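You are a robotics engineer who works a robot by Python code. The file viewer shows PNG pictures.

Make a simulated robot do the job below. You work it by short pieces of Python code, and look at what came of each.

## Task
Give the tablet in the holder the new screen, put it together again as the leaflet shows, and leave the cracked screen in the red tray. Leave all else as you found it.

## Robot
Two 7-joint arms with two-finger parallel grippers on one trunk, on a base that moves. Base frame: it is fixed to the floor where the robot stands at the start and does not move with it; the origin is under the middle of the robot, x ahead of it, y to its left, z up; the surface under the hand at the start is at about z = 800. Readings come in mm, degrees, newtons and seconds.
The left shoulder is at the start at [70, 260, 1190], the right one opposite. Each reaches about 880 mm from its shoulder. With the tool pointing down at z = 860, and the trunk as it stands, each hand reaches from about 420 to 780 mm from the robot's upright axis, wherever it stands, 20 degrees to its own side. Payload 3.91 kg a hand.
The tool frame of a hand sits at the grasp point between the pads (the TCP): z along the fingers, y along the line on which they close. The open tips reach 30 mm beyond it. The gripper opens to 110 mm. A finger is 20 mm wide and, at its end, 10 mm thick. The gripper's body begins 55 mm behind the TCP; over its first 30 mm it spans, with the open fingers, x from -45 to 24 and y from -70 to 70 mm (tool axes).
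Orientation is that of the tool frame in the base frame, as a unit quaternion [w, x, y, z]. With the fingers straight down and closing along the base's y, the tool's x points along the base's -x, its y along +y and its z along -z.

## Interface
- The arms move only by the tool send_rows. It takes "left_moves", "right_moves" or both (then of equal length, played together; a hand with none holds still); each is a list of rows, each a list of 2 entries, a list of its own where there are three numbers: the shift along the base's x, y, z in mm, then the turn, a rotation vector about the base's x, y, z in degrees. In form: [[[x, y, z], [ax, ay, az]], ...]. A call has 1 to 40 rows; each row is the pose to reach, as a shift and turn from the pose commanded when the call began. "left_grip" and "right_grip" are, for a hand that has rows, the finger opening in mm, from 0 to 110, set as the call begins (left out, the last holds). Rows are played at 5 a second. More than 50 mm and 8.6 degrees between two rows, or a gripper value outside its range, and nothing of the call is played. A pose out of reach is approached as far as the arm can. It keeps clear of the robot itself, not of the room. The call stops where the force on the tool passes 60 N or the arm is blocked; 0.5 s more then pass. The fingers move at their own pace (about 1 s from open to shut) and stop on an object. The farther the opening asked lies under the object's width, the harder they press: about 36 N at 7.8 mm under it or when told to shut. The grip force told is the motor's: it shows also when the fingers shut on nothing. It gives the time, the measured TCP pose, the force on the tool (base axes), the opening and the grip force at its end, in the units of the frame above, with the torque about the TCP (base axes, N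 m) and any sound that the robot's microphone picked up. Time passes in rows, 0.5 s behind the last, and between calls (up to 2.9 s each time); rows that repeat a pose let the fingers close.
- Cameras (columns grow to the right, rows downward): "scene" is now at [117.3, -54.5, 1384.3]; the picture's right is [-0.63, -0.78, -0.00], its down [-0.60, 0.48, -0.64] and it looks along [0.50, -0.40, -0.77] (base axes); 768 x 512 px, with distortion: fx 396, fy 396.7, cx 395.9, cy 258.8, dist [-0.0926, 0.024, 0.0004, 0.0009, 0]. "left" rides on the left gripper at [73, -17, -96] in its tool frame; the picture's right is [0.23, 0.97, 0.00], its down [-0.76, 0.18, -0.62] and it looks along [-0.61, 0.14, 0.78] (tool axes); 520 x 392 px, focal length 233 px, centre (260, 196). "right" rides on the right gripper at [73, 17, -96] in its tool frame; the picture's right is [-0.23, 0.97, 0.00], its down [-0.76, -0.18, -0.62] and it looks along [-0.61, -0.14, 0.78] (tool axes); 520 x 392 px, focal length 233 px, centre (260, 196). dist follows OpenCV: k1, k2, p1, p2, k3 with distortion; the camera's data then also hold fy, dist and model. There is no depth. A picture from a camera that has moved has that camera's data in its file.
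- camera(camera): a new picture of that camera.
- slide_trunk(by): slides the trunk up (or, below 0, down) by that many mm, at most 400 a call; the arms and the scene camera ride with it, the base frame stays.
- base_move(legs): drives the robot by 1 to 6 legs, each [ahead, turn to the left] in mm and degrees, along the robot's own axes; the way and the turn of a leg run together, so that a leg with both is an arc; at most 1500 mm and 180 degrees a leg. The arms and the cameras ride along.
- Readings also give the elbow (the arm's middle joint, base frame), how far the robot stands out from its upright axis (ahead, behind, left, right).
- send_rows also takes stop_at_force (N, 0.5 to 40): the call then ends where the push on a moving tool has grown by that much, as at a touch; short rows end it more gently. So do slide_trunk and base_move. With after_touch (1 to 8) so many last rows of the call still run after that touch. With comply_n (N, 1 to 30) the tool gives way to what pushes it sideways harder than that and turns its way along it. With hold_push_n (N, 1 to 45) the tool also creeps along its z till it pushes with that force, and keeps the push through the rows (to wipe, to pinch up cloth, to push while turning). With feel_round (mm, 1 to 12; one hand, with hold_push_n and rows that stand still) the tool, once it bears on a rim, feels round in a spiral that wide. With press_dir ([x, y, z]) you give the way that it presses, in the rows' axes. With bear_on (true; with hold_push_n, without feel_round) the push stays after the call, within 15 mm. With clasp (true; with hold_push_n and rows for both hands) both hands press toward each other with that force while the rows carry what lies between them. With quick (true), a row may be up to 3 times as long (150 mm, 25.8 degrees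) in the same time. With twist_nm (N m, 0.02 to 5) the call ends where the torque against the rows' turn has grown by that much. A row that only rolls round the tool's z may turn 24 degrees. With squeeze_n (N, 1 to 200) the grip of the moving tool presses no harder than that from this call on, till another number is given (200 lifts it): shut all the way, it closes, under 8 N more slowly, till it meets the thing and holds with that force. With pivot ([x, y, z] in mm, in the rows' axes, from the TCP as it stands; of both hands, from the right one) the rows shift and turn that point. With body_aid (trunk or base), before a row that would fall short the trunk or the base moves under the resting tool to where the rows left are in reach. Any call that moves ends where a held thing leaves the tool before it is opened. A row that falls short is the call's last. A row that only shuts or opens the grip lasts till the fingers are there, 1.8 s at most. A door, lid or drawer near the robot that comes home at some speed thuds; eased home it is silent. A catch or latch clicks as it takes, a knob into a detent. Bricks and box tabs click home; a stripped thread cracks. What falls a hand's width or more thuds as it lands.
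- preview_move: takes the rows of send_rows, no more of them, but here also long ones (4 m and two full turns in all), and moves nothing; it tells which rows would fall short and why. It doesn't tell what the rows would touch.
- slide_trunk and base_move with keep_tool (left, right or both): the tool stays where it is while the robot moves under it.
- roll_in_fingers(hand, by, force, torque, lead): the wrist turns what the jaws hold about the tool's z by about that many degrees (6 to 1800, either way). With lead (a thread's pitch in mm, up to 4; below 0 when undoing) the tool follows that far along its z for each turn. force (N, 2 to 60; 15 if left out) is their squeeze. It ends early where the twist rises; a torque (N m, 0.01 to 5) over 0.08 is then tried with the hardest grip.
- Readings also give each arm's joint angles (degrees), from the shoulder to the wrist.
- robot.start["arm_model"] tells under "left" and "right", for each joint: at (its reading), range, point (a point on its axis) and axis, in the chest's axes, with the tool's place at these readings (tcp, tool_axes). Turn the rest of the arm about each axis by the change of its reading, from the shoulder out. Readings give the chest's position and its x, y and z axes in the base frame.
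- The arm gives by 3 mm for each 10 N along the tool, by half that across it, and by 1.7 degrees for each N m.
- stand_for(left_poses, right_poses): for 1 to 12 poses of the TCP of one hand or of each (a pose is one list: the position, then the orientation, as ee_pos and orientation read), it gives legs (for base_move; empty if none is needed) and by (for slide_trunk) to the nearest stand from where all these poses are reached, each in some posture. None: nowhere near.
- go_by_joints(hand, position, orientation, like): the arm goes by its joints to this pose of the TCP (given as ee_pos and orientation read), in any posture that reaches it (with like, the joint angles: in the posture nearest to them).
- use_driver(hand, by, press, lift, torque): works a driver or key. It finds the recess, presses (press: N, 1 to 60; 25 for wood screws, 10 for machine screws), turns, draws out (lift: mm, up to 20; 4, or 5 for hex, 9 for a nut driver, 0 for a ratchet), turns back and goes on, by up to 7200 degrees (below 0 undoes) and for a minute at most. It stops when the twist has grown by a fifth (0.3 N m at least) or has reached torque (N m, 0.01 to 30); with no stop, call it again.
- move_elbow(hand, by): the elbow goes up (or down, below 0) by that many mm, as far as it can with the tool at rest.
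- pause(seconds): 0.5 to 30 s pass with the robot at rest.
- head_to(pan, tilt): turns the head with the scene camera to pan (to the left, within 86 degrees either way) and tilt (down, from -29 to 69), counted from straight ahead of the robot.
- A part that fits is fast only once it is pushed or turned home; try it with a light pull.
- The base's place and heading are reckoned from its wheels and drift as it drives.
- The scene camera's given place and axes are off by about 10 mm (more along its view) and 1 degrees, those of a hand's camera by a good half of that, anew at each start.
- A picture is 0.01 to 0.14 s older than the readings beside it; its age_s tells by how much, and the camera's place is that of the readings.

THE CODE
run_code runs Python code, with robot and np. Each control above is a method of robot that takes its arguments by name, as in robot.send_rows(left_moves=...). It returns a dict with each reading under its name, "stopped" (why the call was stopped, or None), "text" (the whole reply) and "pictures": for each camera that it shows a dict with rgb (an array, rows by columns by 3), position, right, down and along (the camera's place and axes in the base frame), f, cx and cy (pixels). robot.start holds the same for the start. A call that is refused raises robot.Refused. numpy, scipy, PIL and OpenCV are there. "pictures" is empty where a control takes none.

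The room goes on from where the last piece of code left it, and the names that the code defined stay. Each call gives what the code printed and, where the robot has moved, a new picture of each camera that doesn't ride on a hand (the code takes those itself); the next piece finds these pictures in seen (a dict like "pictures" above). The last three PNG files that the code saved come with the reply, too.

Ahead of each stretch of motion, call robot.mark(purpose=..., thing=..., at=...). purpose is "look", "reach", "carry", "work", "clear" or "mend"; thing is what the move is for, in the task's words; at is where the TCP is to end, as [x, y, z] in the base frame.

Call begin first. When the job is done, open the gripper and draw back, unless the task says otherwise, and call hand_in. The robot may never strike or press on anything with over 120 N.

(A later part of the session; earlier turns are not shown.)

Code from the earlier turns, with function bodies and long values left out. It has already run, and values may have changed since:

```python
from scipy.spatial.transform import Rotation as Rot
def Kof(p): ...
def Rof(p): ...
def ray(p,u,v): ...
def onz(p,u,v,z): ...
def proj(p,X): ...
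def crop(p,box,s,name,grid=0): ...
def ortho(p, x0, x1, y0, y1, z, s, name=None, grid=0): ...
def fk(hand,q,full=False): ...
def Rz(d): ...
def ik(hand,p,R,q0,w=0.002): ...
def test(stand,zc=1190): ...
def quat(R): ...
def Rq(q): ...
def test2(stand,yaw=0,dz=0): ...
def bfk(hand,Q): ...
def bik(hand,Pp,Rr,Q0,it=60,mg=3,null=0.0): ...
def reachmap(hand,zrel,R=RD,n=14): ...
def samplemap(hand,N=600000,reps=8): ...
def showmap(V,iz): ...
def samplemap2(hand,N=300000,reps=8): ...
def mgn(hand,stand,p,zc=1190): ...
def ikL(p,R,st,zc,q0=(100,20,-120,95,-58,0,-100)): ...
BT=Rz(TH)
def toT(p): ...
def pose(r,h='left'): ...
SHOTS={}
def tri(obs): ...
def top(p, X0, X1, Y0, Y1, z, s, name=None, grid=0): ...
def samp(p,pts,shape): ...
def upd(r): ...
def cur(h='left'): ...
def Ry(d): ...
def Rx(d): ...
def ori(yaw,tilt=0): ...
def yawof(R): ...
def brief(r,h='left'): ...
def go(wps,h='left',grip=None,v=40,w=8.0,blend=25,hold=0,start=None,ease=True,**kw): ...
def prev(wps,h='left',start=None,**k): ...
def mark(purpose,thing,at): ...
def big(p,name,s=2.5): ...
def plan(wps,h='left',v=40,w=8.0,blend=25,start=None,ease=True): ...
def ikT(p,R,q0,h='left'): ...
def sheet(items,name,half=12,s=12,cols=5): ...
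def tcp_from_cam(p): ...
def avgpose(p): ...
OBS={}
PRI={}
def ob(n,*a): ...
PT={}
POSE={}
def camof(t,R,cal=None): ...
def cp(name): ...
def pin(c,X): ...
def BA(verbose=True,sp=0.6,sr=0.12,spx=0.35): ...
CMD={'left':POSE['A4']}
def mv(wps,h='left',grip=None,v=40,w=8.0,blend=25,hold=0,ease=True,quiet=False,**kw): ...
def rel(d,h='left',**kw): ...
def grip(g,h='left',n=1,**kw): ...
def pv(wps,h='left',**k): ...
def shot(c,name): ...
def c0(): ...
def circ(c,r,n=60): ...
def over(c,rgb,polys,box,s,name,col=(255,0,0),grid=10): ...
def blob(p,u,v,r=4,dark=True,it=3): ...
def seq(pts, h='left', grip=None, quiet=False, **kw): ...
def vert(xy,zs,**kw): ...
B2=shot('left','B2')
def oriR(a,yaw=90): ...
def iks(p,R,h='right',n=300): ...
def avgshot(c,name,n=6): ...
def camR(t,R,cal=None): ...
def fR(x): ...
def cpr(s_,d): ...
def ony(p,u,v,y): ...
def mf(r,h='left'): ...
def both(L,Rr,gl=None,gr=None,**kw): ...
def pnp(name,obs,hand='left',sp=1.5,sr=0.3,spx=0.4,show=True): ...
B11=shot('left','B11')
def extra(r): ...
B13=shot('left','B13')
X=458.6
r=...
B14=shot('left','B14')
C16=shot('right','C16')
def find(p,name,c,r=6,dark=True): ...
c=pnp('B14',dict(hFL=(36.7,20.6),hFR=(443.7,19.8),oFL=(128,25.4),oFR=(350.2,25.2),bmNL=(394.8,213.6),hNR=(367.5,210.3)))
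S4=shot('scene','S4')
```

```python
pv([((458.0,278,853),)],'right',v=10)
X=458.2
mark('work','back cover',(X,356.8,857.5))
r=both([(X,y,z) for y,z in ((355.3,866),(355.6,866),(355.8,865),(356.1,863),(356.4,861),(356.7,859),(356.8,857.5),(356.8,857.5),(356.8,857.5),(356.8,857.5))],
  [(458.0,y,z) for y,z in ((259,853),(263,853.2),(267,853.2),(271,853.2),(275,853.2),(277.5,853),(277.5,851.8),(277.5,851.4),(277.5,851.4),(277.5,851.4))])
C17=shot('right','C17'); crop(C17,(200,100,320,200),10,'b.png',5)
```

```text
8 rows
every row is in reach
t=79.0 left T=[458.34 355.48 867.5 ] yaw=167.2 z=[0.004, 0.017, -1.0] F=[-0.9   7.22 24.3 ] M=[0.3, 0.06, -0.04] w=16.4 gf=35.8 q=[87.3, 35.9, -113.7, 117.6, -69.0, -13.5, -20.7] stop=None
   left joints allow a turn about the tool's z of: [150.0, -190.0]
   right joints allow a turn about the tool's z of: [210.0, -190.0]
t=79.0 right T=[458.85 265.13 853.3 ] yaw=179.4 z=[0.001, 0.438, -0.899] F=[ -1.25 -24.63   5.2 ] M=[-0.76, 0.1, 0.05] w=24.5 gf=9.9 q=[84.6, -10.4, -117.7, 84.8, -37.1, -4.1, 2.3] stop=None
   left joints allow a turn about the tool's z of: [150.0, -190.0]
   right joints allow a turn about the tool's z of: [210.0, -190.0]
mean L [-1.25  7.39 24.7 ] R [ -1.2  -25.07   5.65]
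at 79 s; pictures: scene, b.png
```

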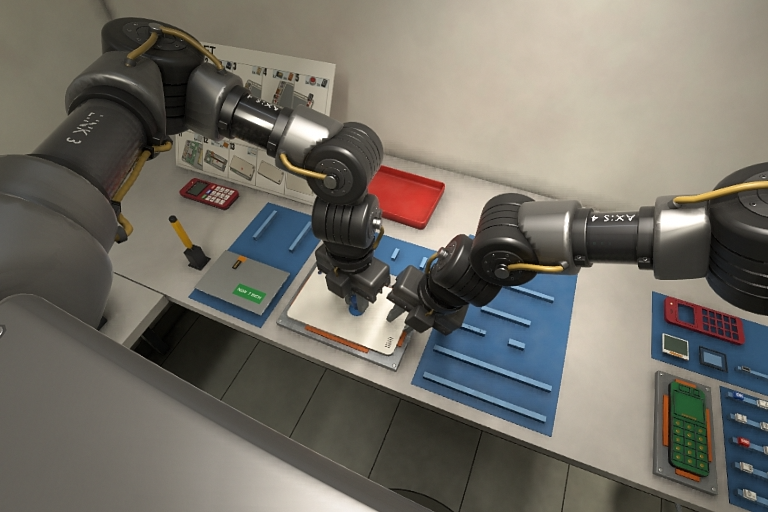

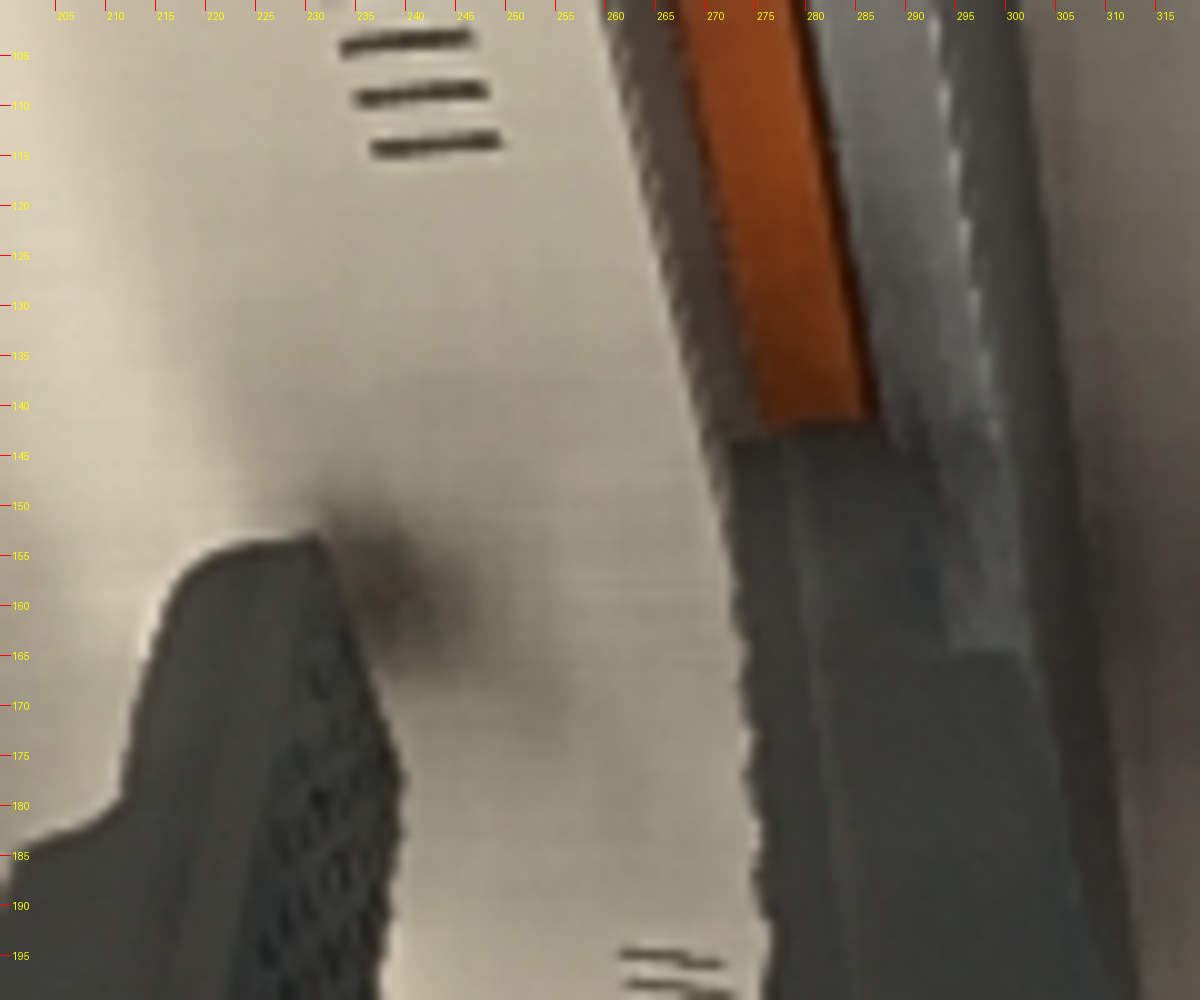

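```python
xy=np.array([458.3,357.0]); z=871
r=both([(*xy,zz) for zz in (862,866,869,z,z,z)],[(458,277.5,zz) for zz in (851,850.5,850.3,850.3,850.3,850.3)])
F=mf(r); f0=F[2]
while f0<-2 and z<875.5:
    xy=xy+np.clip(F[:2]/4,-0.5,0.5)+[0.05,-0.1]; z+=0.7; r=vert(xy,[z,z,z],quiet=True); F=mf(r); print(xy,z,F,BT.T@np.array(r['left_ft_force']),BT.T@np.array(r['left_ft_torque']),mf(r,'right'),extra(r))
    if F[2]>f0-0.6 or r['left_ft_force'][2]>f0+2: break
    f0=F[2]
B15=shot('left','B15'); big(B15,'a.png',2.5)
C18=shot('right','C18'); big(C18,'b.png',2.5)
```

```text
t=81.2 left T=[458.38 358.23 871.2 ] yaw=167.1 z=[-0.002, 0.006, -1.0] F=[-0.    0.51  0.1 ] M=[-0.02, 0.01, -0.03] w=16.4 gf=35.5 q=[88.7, 36.6, -114.5, 118.5, -68.1, -12.6, -20.7] stop=None
   left joints allow a turn about the tool's z of: [150.0, -190.0]
   right joints allow a turn about the tool's z of: [210.0, -190.0]
t=81.2 right T=[458.85 265.13 853.3 ] yaw=179.7 z=[-0.004, 0.44, -0.898] F=[ -3.41 -24.71   8.7 ] M=[-0.78, 0.16, 0.01] w=24.1 gf=9.2 q=[84.8, -10.3, -117.5, 85.3, -37.2, -4.1, 2.5] stop=None
   left joints allow a turn about the tool's z of: [150.0, -190.0]
   right joints allow a turn about the tool's z of: [210.0, -190.0]
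mean L [ 0.18 -0.17 -0.37] R [ -3.63 -25.03   8.09]
B15 camTCP-cmd [ 0.51  1.83 -2.33] [ 0.34 -0.02  0.2 ]
at 81 s; pictures: scene, a.png, b.png
```

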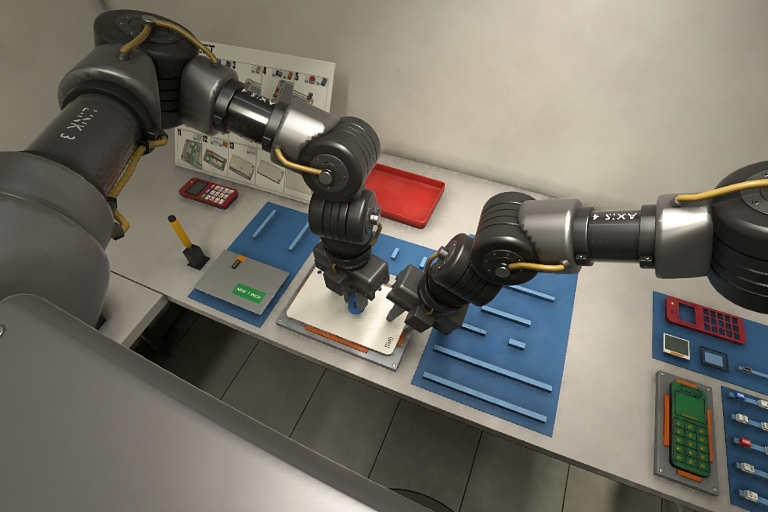

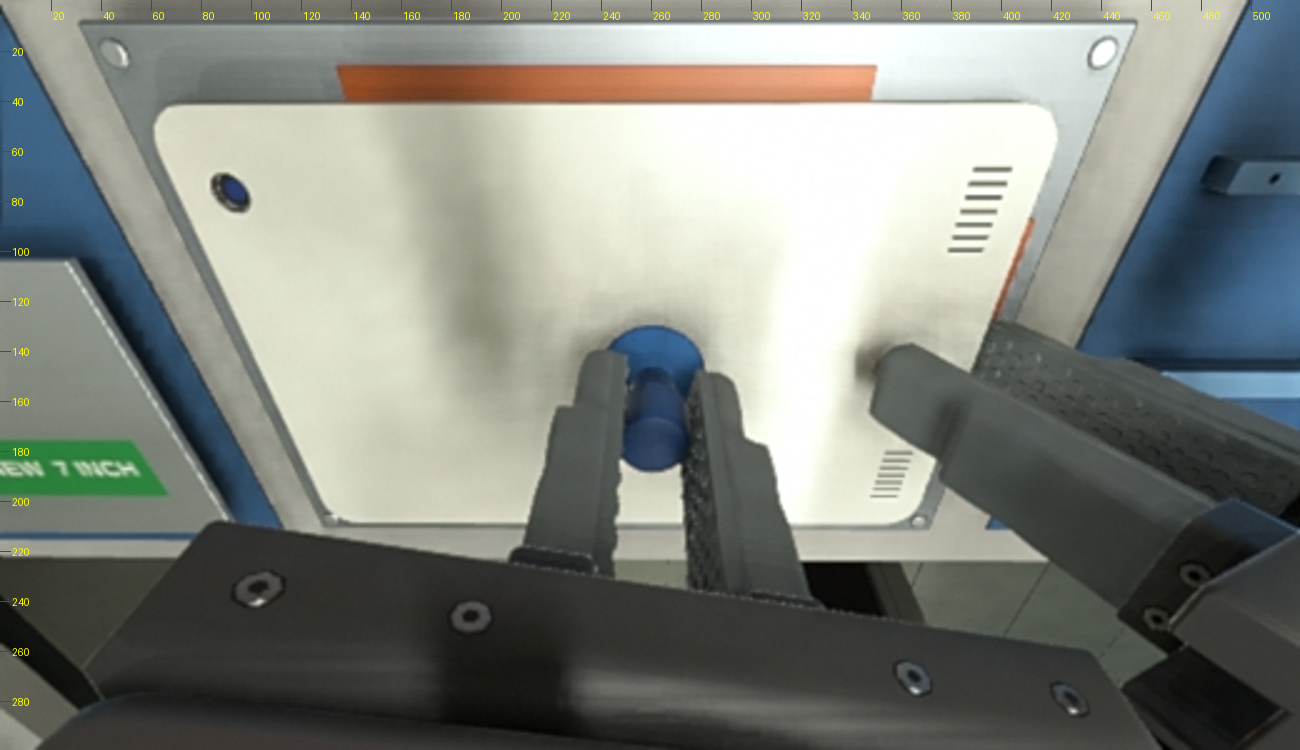

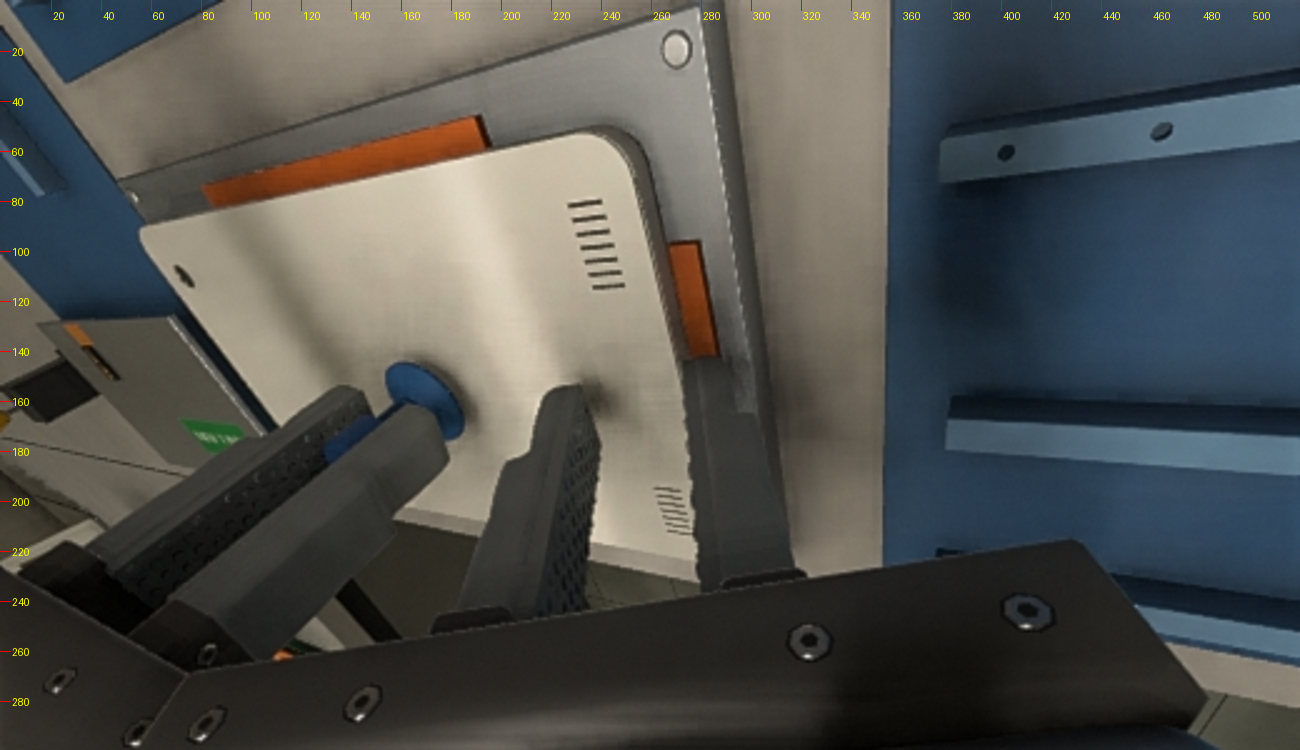

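```python
xy=np.array([458.3,357.0])
mark('work','back cover',(*xy,873))
r=seq([(*xy,868.5),(*xy,866.5),(458.3,357.3,864.8),(458.3,357.3,864.8),(458.3,357.3,864.8)],quiet=True); print(mf(r))
xy=np.array([458.45,356.65]); z=869.3
r=vert(xy,[867,868.5,z,z,z,z],quiet=True); F=mf(r); f0=F[2]; print(xy,z,F,BT.T@np.array(r['left_ft_force']),BT.T@np.array(r['left_ft_torque']))
while f0<-2 and z<875:
    xy=xy+np.clip(F[:2]/4,-0.5,0.5)+[0.05,-0.1]; z+=0.55; r=vert(xy,[z,z,z],quiet=True); F=mf(r); print(xy,'%.2f'%z,F,BT.T@np.array(r['left_ft_force']),BT.T@np.array(r['left_ft_torque']),mf(r,'right'),extra(r))
    if F[2]>f0-0.4 or r['left_ft_force'][2]>f0+2: break
    f0=F[2]
B16=shot('left','B16'); big(B16,'a.png',2.5)
C19=shot('right','C19'); big(C19,'b.png',2.5)
```

```text
[-0.78  0.21  5.8 ]
[458.45 356.65] 869.3 [-1.6  -1.11 -6.47] [-1.73 -1.49 -6.7 ] [-0.06  0.02  0.01]
[458.1  356.27] 869.85 [-0.69  1.72 -6.34] [-0.24  1.37 -6.3 ] [0.06 0.03 0.02] [ -3.61 -27.29   9.02] []
B16 camTCP-cmd [ 0.18  0.49 -6.02] [0.45 0.02 0.2 ]
at 84 s; pictures: scene, a.png, b.png
```

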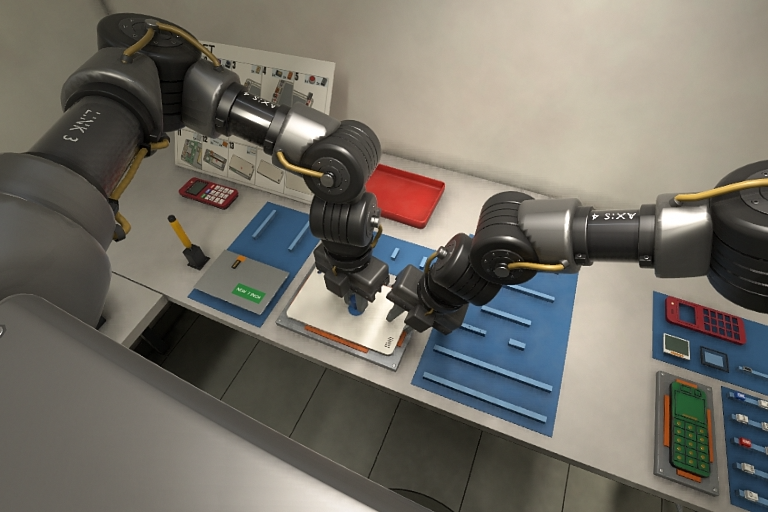

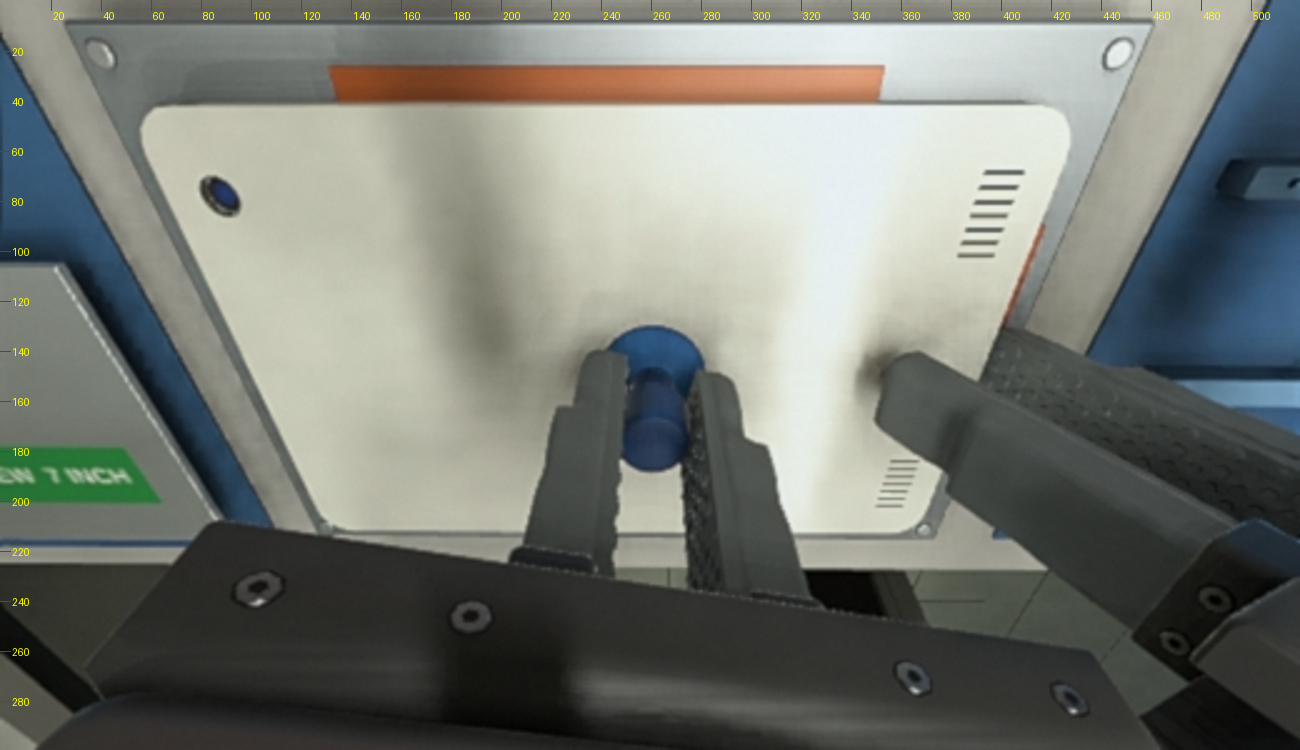

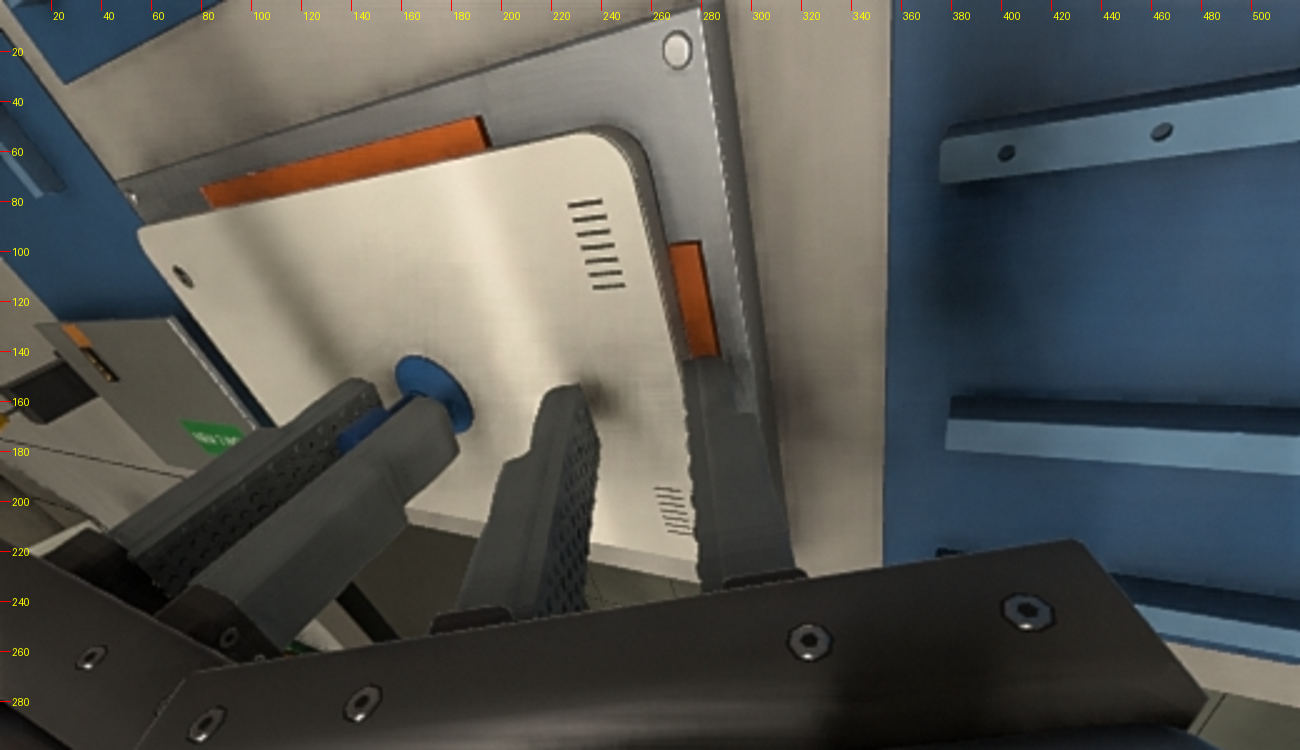

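```python
hist=[F[2]]
while z<875:
    xy=xy+np.clip(F[:2]/9,-0.3,0.3)+[0.0,-0.05]; z+=0.6; r=vert(xy,[z,z,z],quiet=True); F=mf(r); print(xy,'%.2f'%z,F,BT.T@np.array(r['left_ft_force']),BT.T@np.array(r['left_ft_torque']),mf(r,'right'),extra(r))
    hist.append(F[2])
    if r['left_ft_force'][2]>hist[-2]+2.5 or (len(hist)>2 and hist[-1]>hist[-3]-1.0): break
B17=shot('left','B17'); big(B17,'a.png',2.5)
C20=shot('right','C20'); big(C20,'b.png',2.5)
```

```text
[458.02 356.41] 870.45 [ 0.37  1.22 -9.73] [ 1.35  1.16 -9.3 ] [0.04 0.   0.01] [ -4.16 -27.18   9.88] []
[458.06 356.5 ] 871.05 [ 0.52  0.76 -9.34] [ 1.22  0.47 -8.7 ] [ 0.02 -0.06  0.  ] [ -3.99 -27.05   9.67] []
[458.12 356.53] 871.65 [  0.72   0.1  -12.72] [  1.24  -0.45 -11.7 ] [-0.03 -0.05  0.  ] [ -4.   -27.66  10.02] []
[458.2 356.5] 872.25 [-0.07 -0.01 -0.51] [ 0.24 -0.86 -0.6 ] [-0.07 -0.03  0.02] [ -3.13 -26.48   8.86] []
B17 camTCP-cmd [-0.24 -1.25 -1.84] [0.3  0.01 0.21]
at 87 s; pictures: scene, a.png, b.png
```

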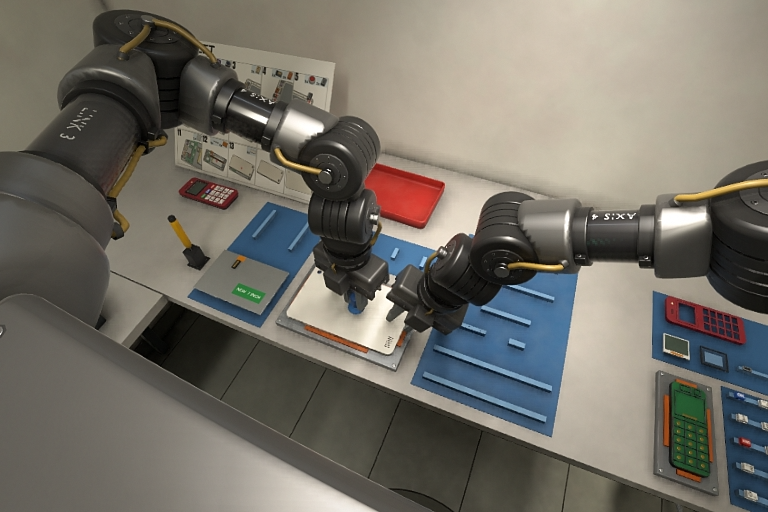

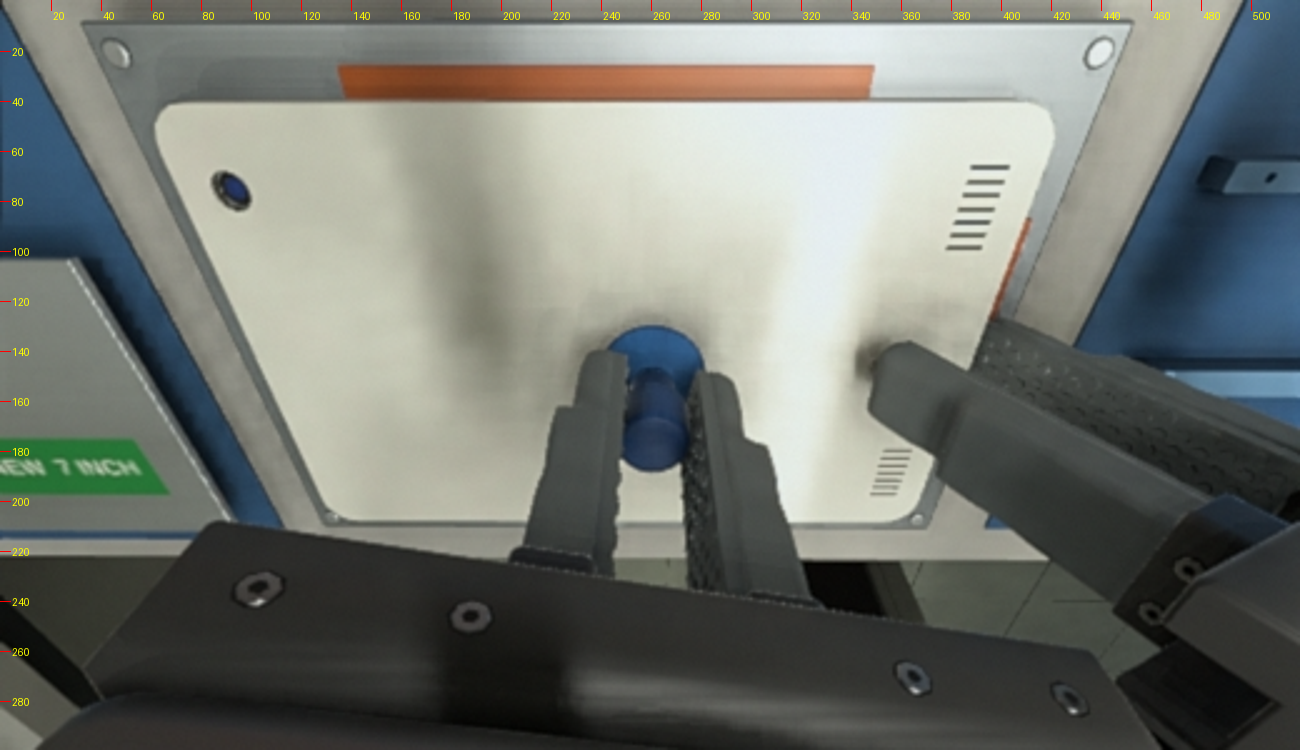

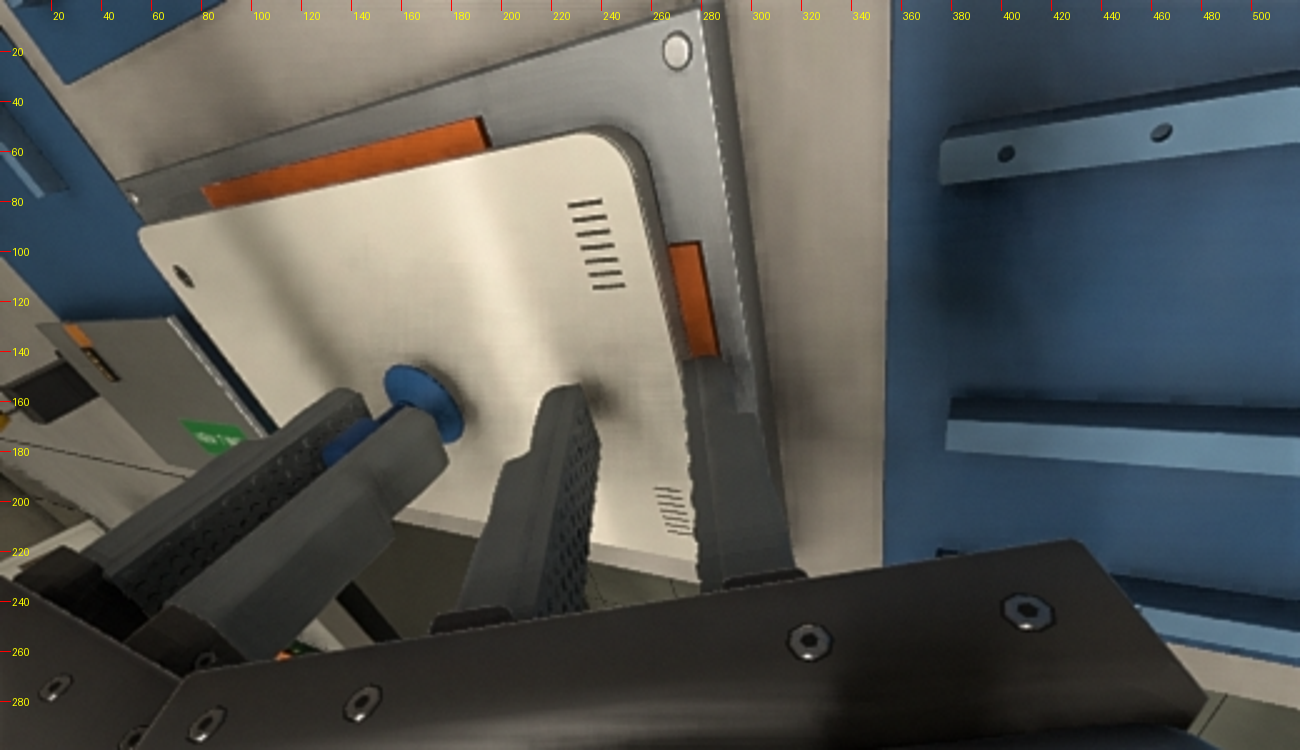

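```python
def about(tcp,R,loc,R2):  # keep tool point loc fixed
    return np.array(tcp)+R@loc-R2@loc
loc=np.array([0,11,30.]); t0,R0_=CMD['right']
Rr=[]; L=[]; n=13
for i in range(n):
    s_=(i+1)/n; a=28+11*min(1,(i+1)/6); R2=Rz(-0.35)@oriR(a,180)
    Rr.append((about(t0,R0_,loc,R2)+[0,0.5*min(1,(i+1)/6),0],R2))
    L.append((np.array([458.2,356.5,872.25])+np.array([44.8*s_,4*np.sin(np.pi*s_)-16.5*s_**2,14*min(1,3*s_)]),ori(167+103*s_)))
mark('mend','back cover',L[-1][0])
r=both(L+[L[-1]],Rr+[Rr[-1]])
C21=shot('right','C21'); big(C21,'b.png',2.5)
B18=shot('left','B18'); big(B18,'a.png',2.5)
S5=shot('scene','S5'); crop(S5,(300,200,480,360),7,'c.png')
```

```text
t=90.4 left T=[502.61 338.68 886.5 ] yaw=270.0 z=[-0.0, -0.002, -1.0] F=[ 0.73 -0.96 -0.5 ] M=[-0.03, 0.03, 0.0] w=16.4 gf=36.1 q=[89.4, 33.5, -110.7, 109.8, -70.1, -7.2, 77.3] stop=None
   left joints allow a turn about the tool's z of: [250.0, -90.0]
   right joints allow a turn about the tool's z of: [220.0, -180.0]
t=90.4 right T=[458.24 258.01 852.  ] yaw=179.4 z=[0.004, 0.606, -0.795] F=[ -2.74 -28.01   9.1 ] M=[-0.83, 0.21, 0.08] w=23.8 gf=7.8 q=[80.5, -2.5, -117.0, 90.0, -26.1, -7.8, -5.1] stop=None
   left joints allow a turn about the tool's z of: [250.0, -90.0]
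   right joints allow a turn about the tool's z of: [220.0, -180.0]
mean L None R None
B18 camTCP-cmd [ 0.67 -0.26 -2.24] [-0.11  0.1  -0.17]
at 90 s; pictures: scene, b.png, a.png, c.png
```

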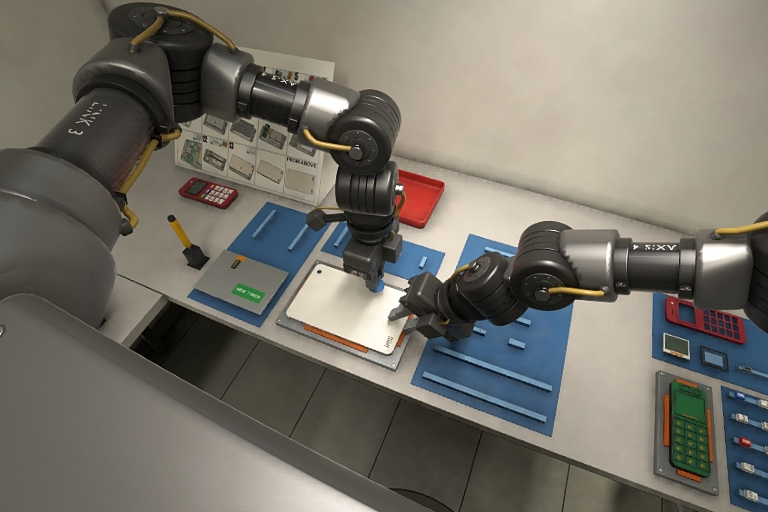

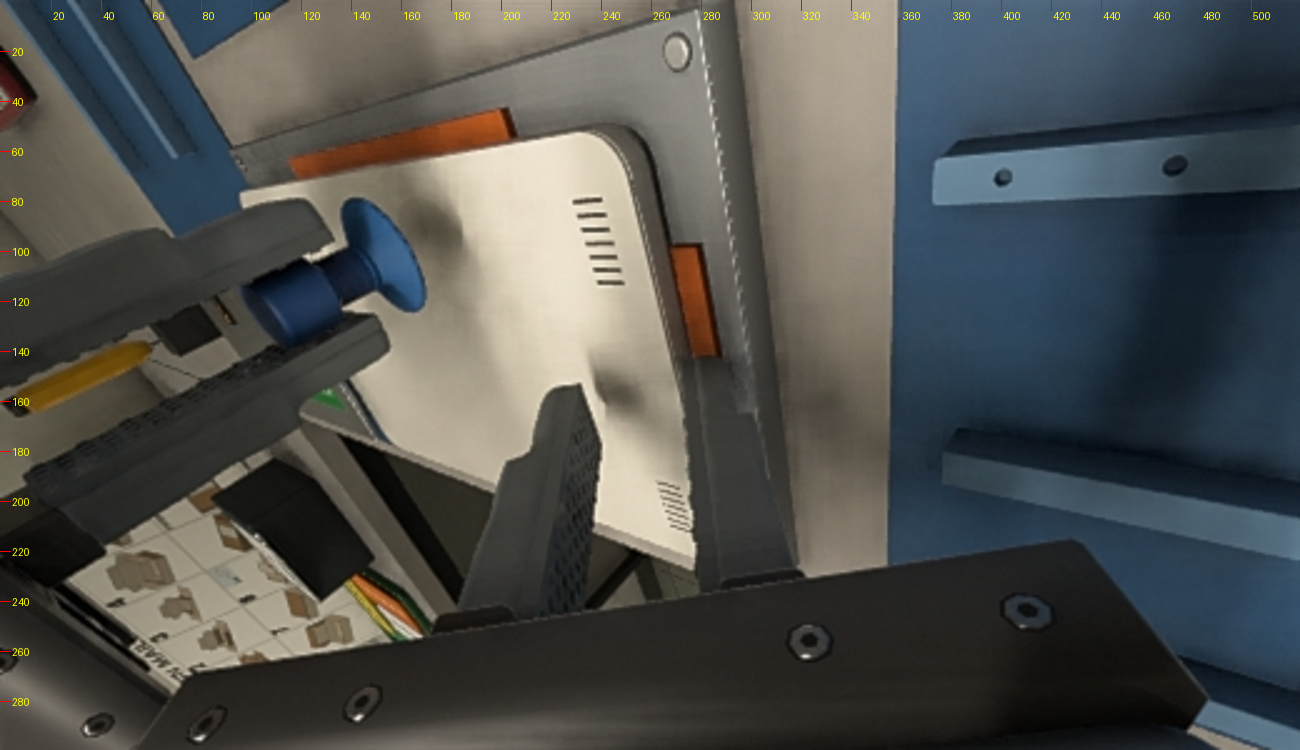

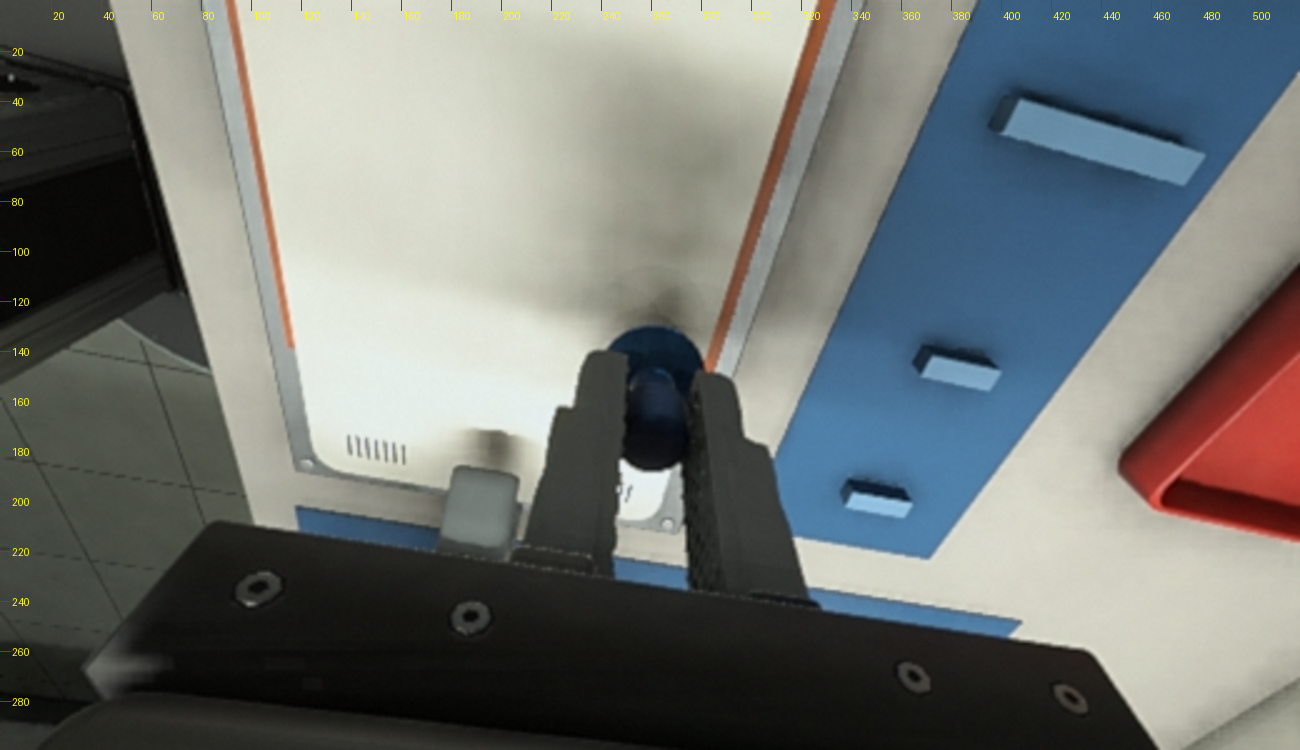

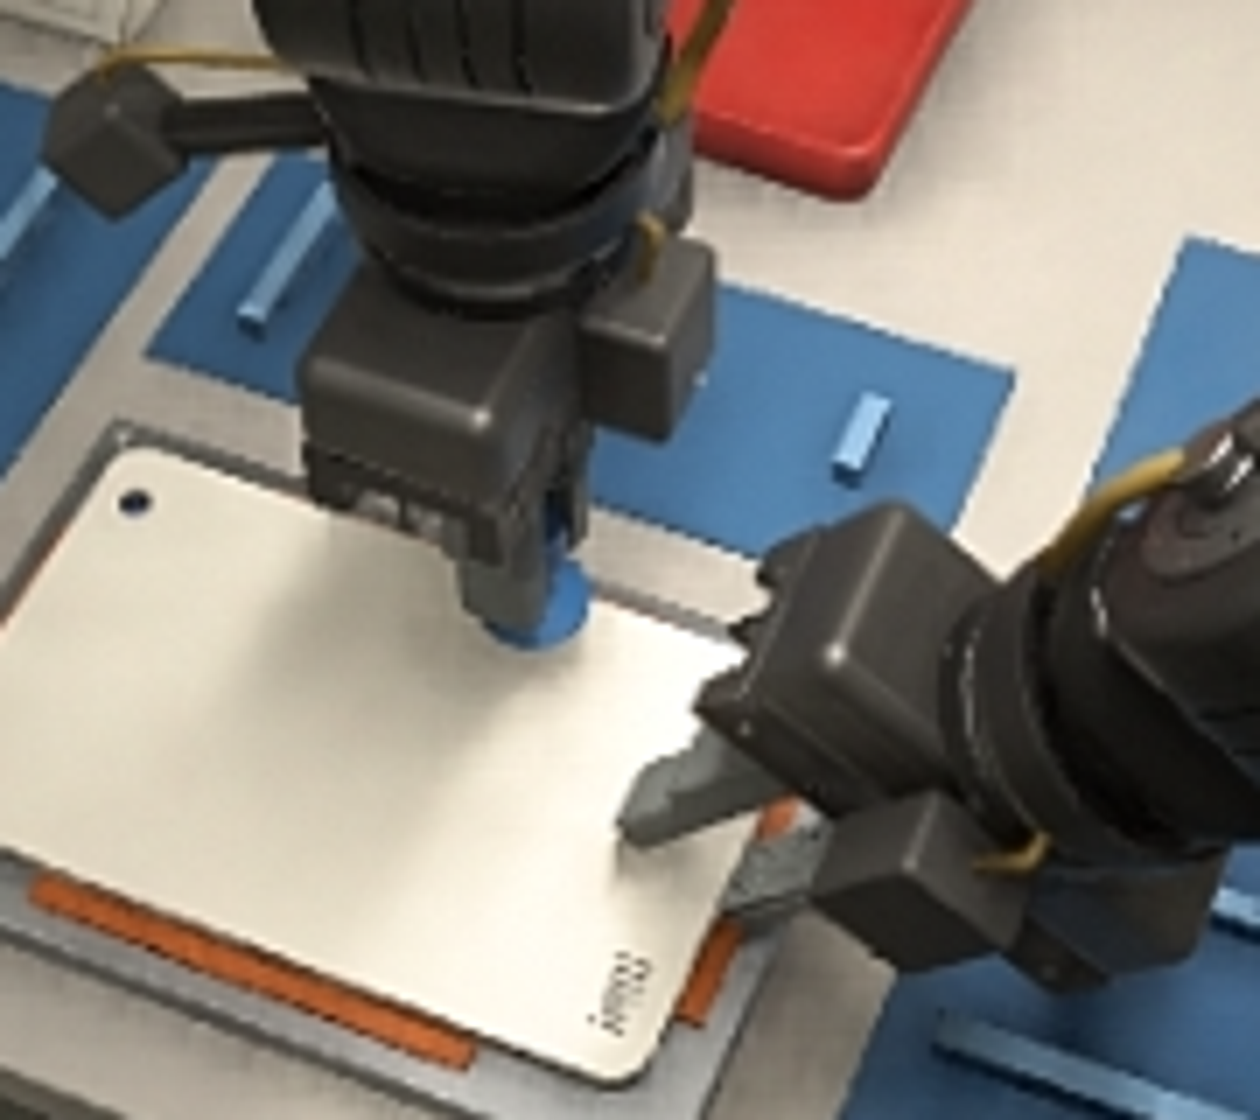

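```python
xy=np.array([502.0,302.0]); t0=CMD['right'][0].copy()
mark('work','back cover',(*xy,872))
L=[(502.8,326,883),(502.3,310,878),(*xy,873),(*xy,869),(*xy,866.5),(502,302.2,864.8),(502,302.2,864.8),(502,302.2,864.8)]
r=both(L,[t0+[0,0,-2.0*min(1,(i+1)/5)] for i in range(len(L))])
B19=shot('left','B19'); big(B19,'a.png',2.5)
C22=shot('right','C22'); big(C22,'b.png',2.5)
```

```text
t=92.0 left T=[501.28 300.91 866.5 ] yaw=269.8 z=[0.002, -0.002, -1.0] F=[ 0.18 -0.65  5.3 ] M=[-0.04, 0.01, 0.01] w=16.4 gf=36.1 q=[86.5, 27.8, -110.1, 106.6, -69.6, -9.0, 80.0] stop=None
   left joints allow a turn about the tool's z of: [190.0, -90.0]
   right joints allow a turn about the tool's z of: [220.0, -70.0]
t=92.0 right T=[458.18 257.72 851.8 ] yaw=179.3 z=[0.006, 0.607, -0.795] F=[ -0.68 -28.42  14.  ] M=[-0.8, 0.2, 0.1] w=23.5 gf=7.1 q=[80.4, -2.5, -117.0, 89.8, -25.9, -7.7, -5.2] stop=None
   left joints allow a turn about the tool's z of: [190.0, -90.0]
   right joints allow a turn about the tool's z of: [220.0, -70.0]
mean L [-0.41 -0.35  5.31] R [ -1.54 -26.89  14.03]
B19 camTCP-cmd [-0.29 -1.67  0.81] [-0.15 -0.07 -0.2 ]
at 92 s; pictures: scene, a.png, b.png
```

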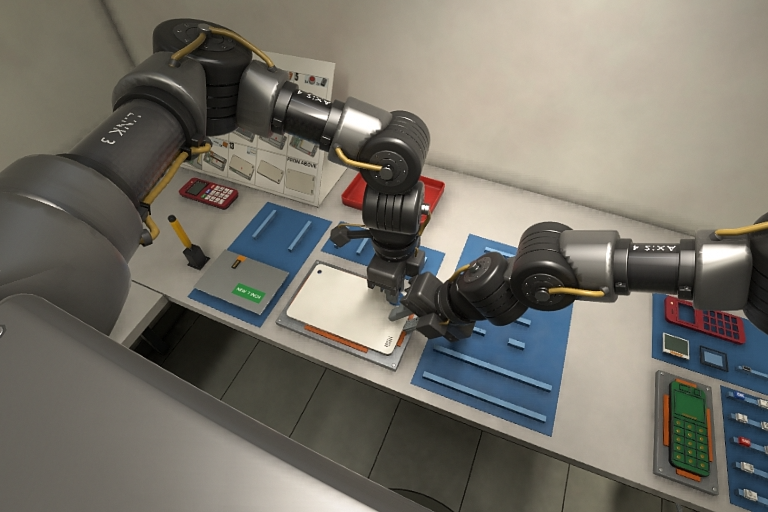

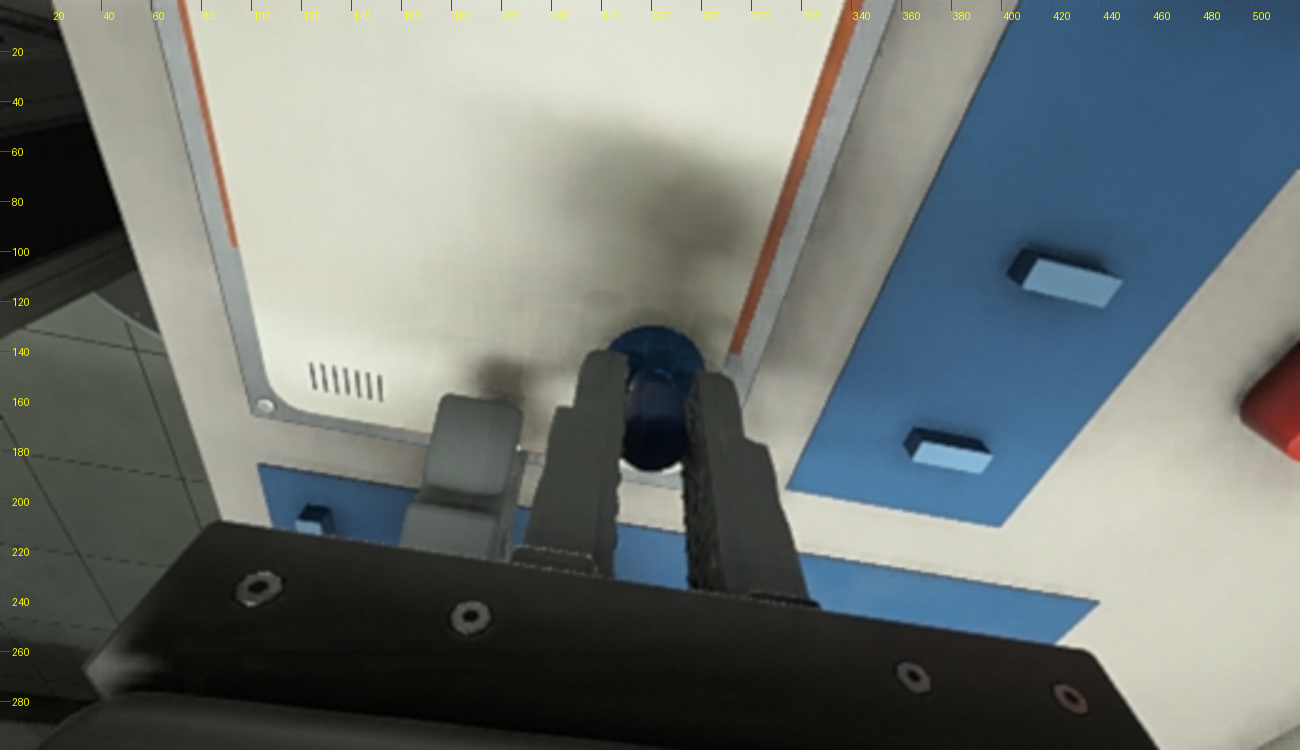

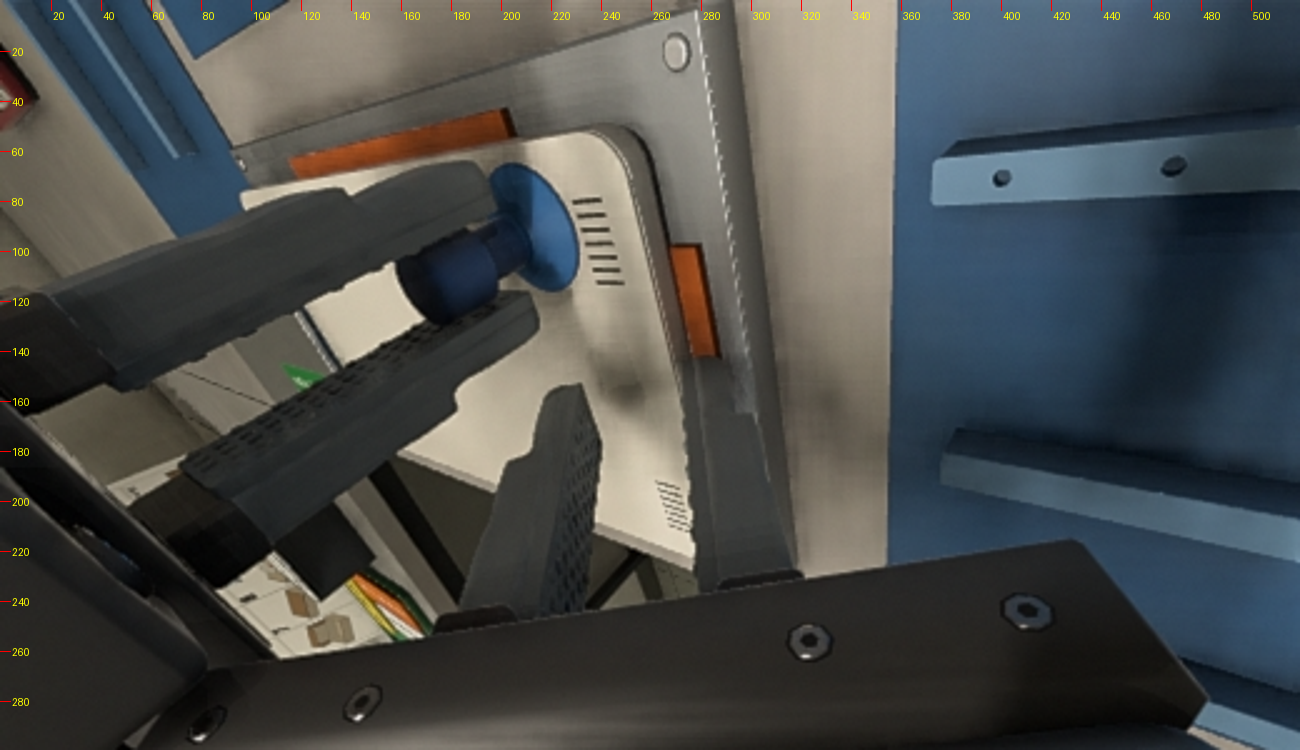

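```python
xy=np.array([502.0,301.9]); z=869.0
r=vert(xy,[867,868.3,z,z,z],quiet=True); F=mf(r); print(xy,z,F,BT.T@np.array(r['left_ft_torque']),extra(r)); hist=[0,F[2]]
while z<876 and F[2]<-2:
    xy=xy+np.clip(F[:2]/9,-0.3,0.3)+[0.0,-0.05]; z+=0.6; r=vert(xy,[z,z,z],quiet=True); F=mf(r); print(xy,'%.2f'%z,F,BT.T@np.array(r['left_ft_force']),BT.T@np.array(r['left_ft_torque']),mf(r,'right'),extra(r))
    hist.append(F[2])
    if r['left_ft_force'][2]>hist[-2]+2.5 or (len(hist)>3 and hist[-1]>hist[-3]-0.8): break
B20=shot('left','B20'); big(B20,'a.png',2.5)
C23=shot('right','C23'); big(C23,'b.png',2.5)
```

```text
[502.  301.9] 869.0 [-0.39 -0.44 -3.6 ] [-0.02  0.05 -0.01] []
[501.96 301.8 ] 869.60 [-0.28 -2.43 -6.95] [ 0.06 -1.75 -5.8 ] [-0.08  0.07  0.01] [ -3.01 -27.85  14.38] []
[501.92 301.48] 870.20 [-0.8  -1.53 -9.32] [-1.43 -0.53 -9.5 ] [-0.02  0.05 -0.02] [ -3.53 -28.4   15.59] []
[501.84 301.26] 870.80 [-1.49 -0.83 -9.72] [ -1.86  -0.65 -10.2 ] [-0.01  0.06 -0.01] [ -3.44 -28.34  14.78] []
[501.67 301.12] 871.40 [  0.69  -0.04 -12.76] [  0.02   0.1  -12.6 ] [ 0.05  0.04 -0.03] [ -4.04 -28.49  16.08] []
[501.75 301.06] 872.00 [  0.14   0.43 -12.41] [  0.75   1.18 -12.3 ] [ 0.05  0.   -0.01] [ -4.02 -28.37  15.65] []
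[501.76 301.06] 872.60 [ 0.25  0.1  -0.01] [-0.49  0.1  -0.9 ] [-0.02  0.    0.02] [ -2.2  -27.46  14.32] []
B20 camTCP-cmd [ 0.35 -0.62 -2.38] [-0.12  0.11 -0.19]
at 97 s; pictures: scene, a.png, b.png
```

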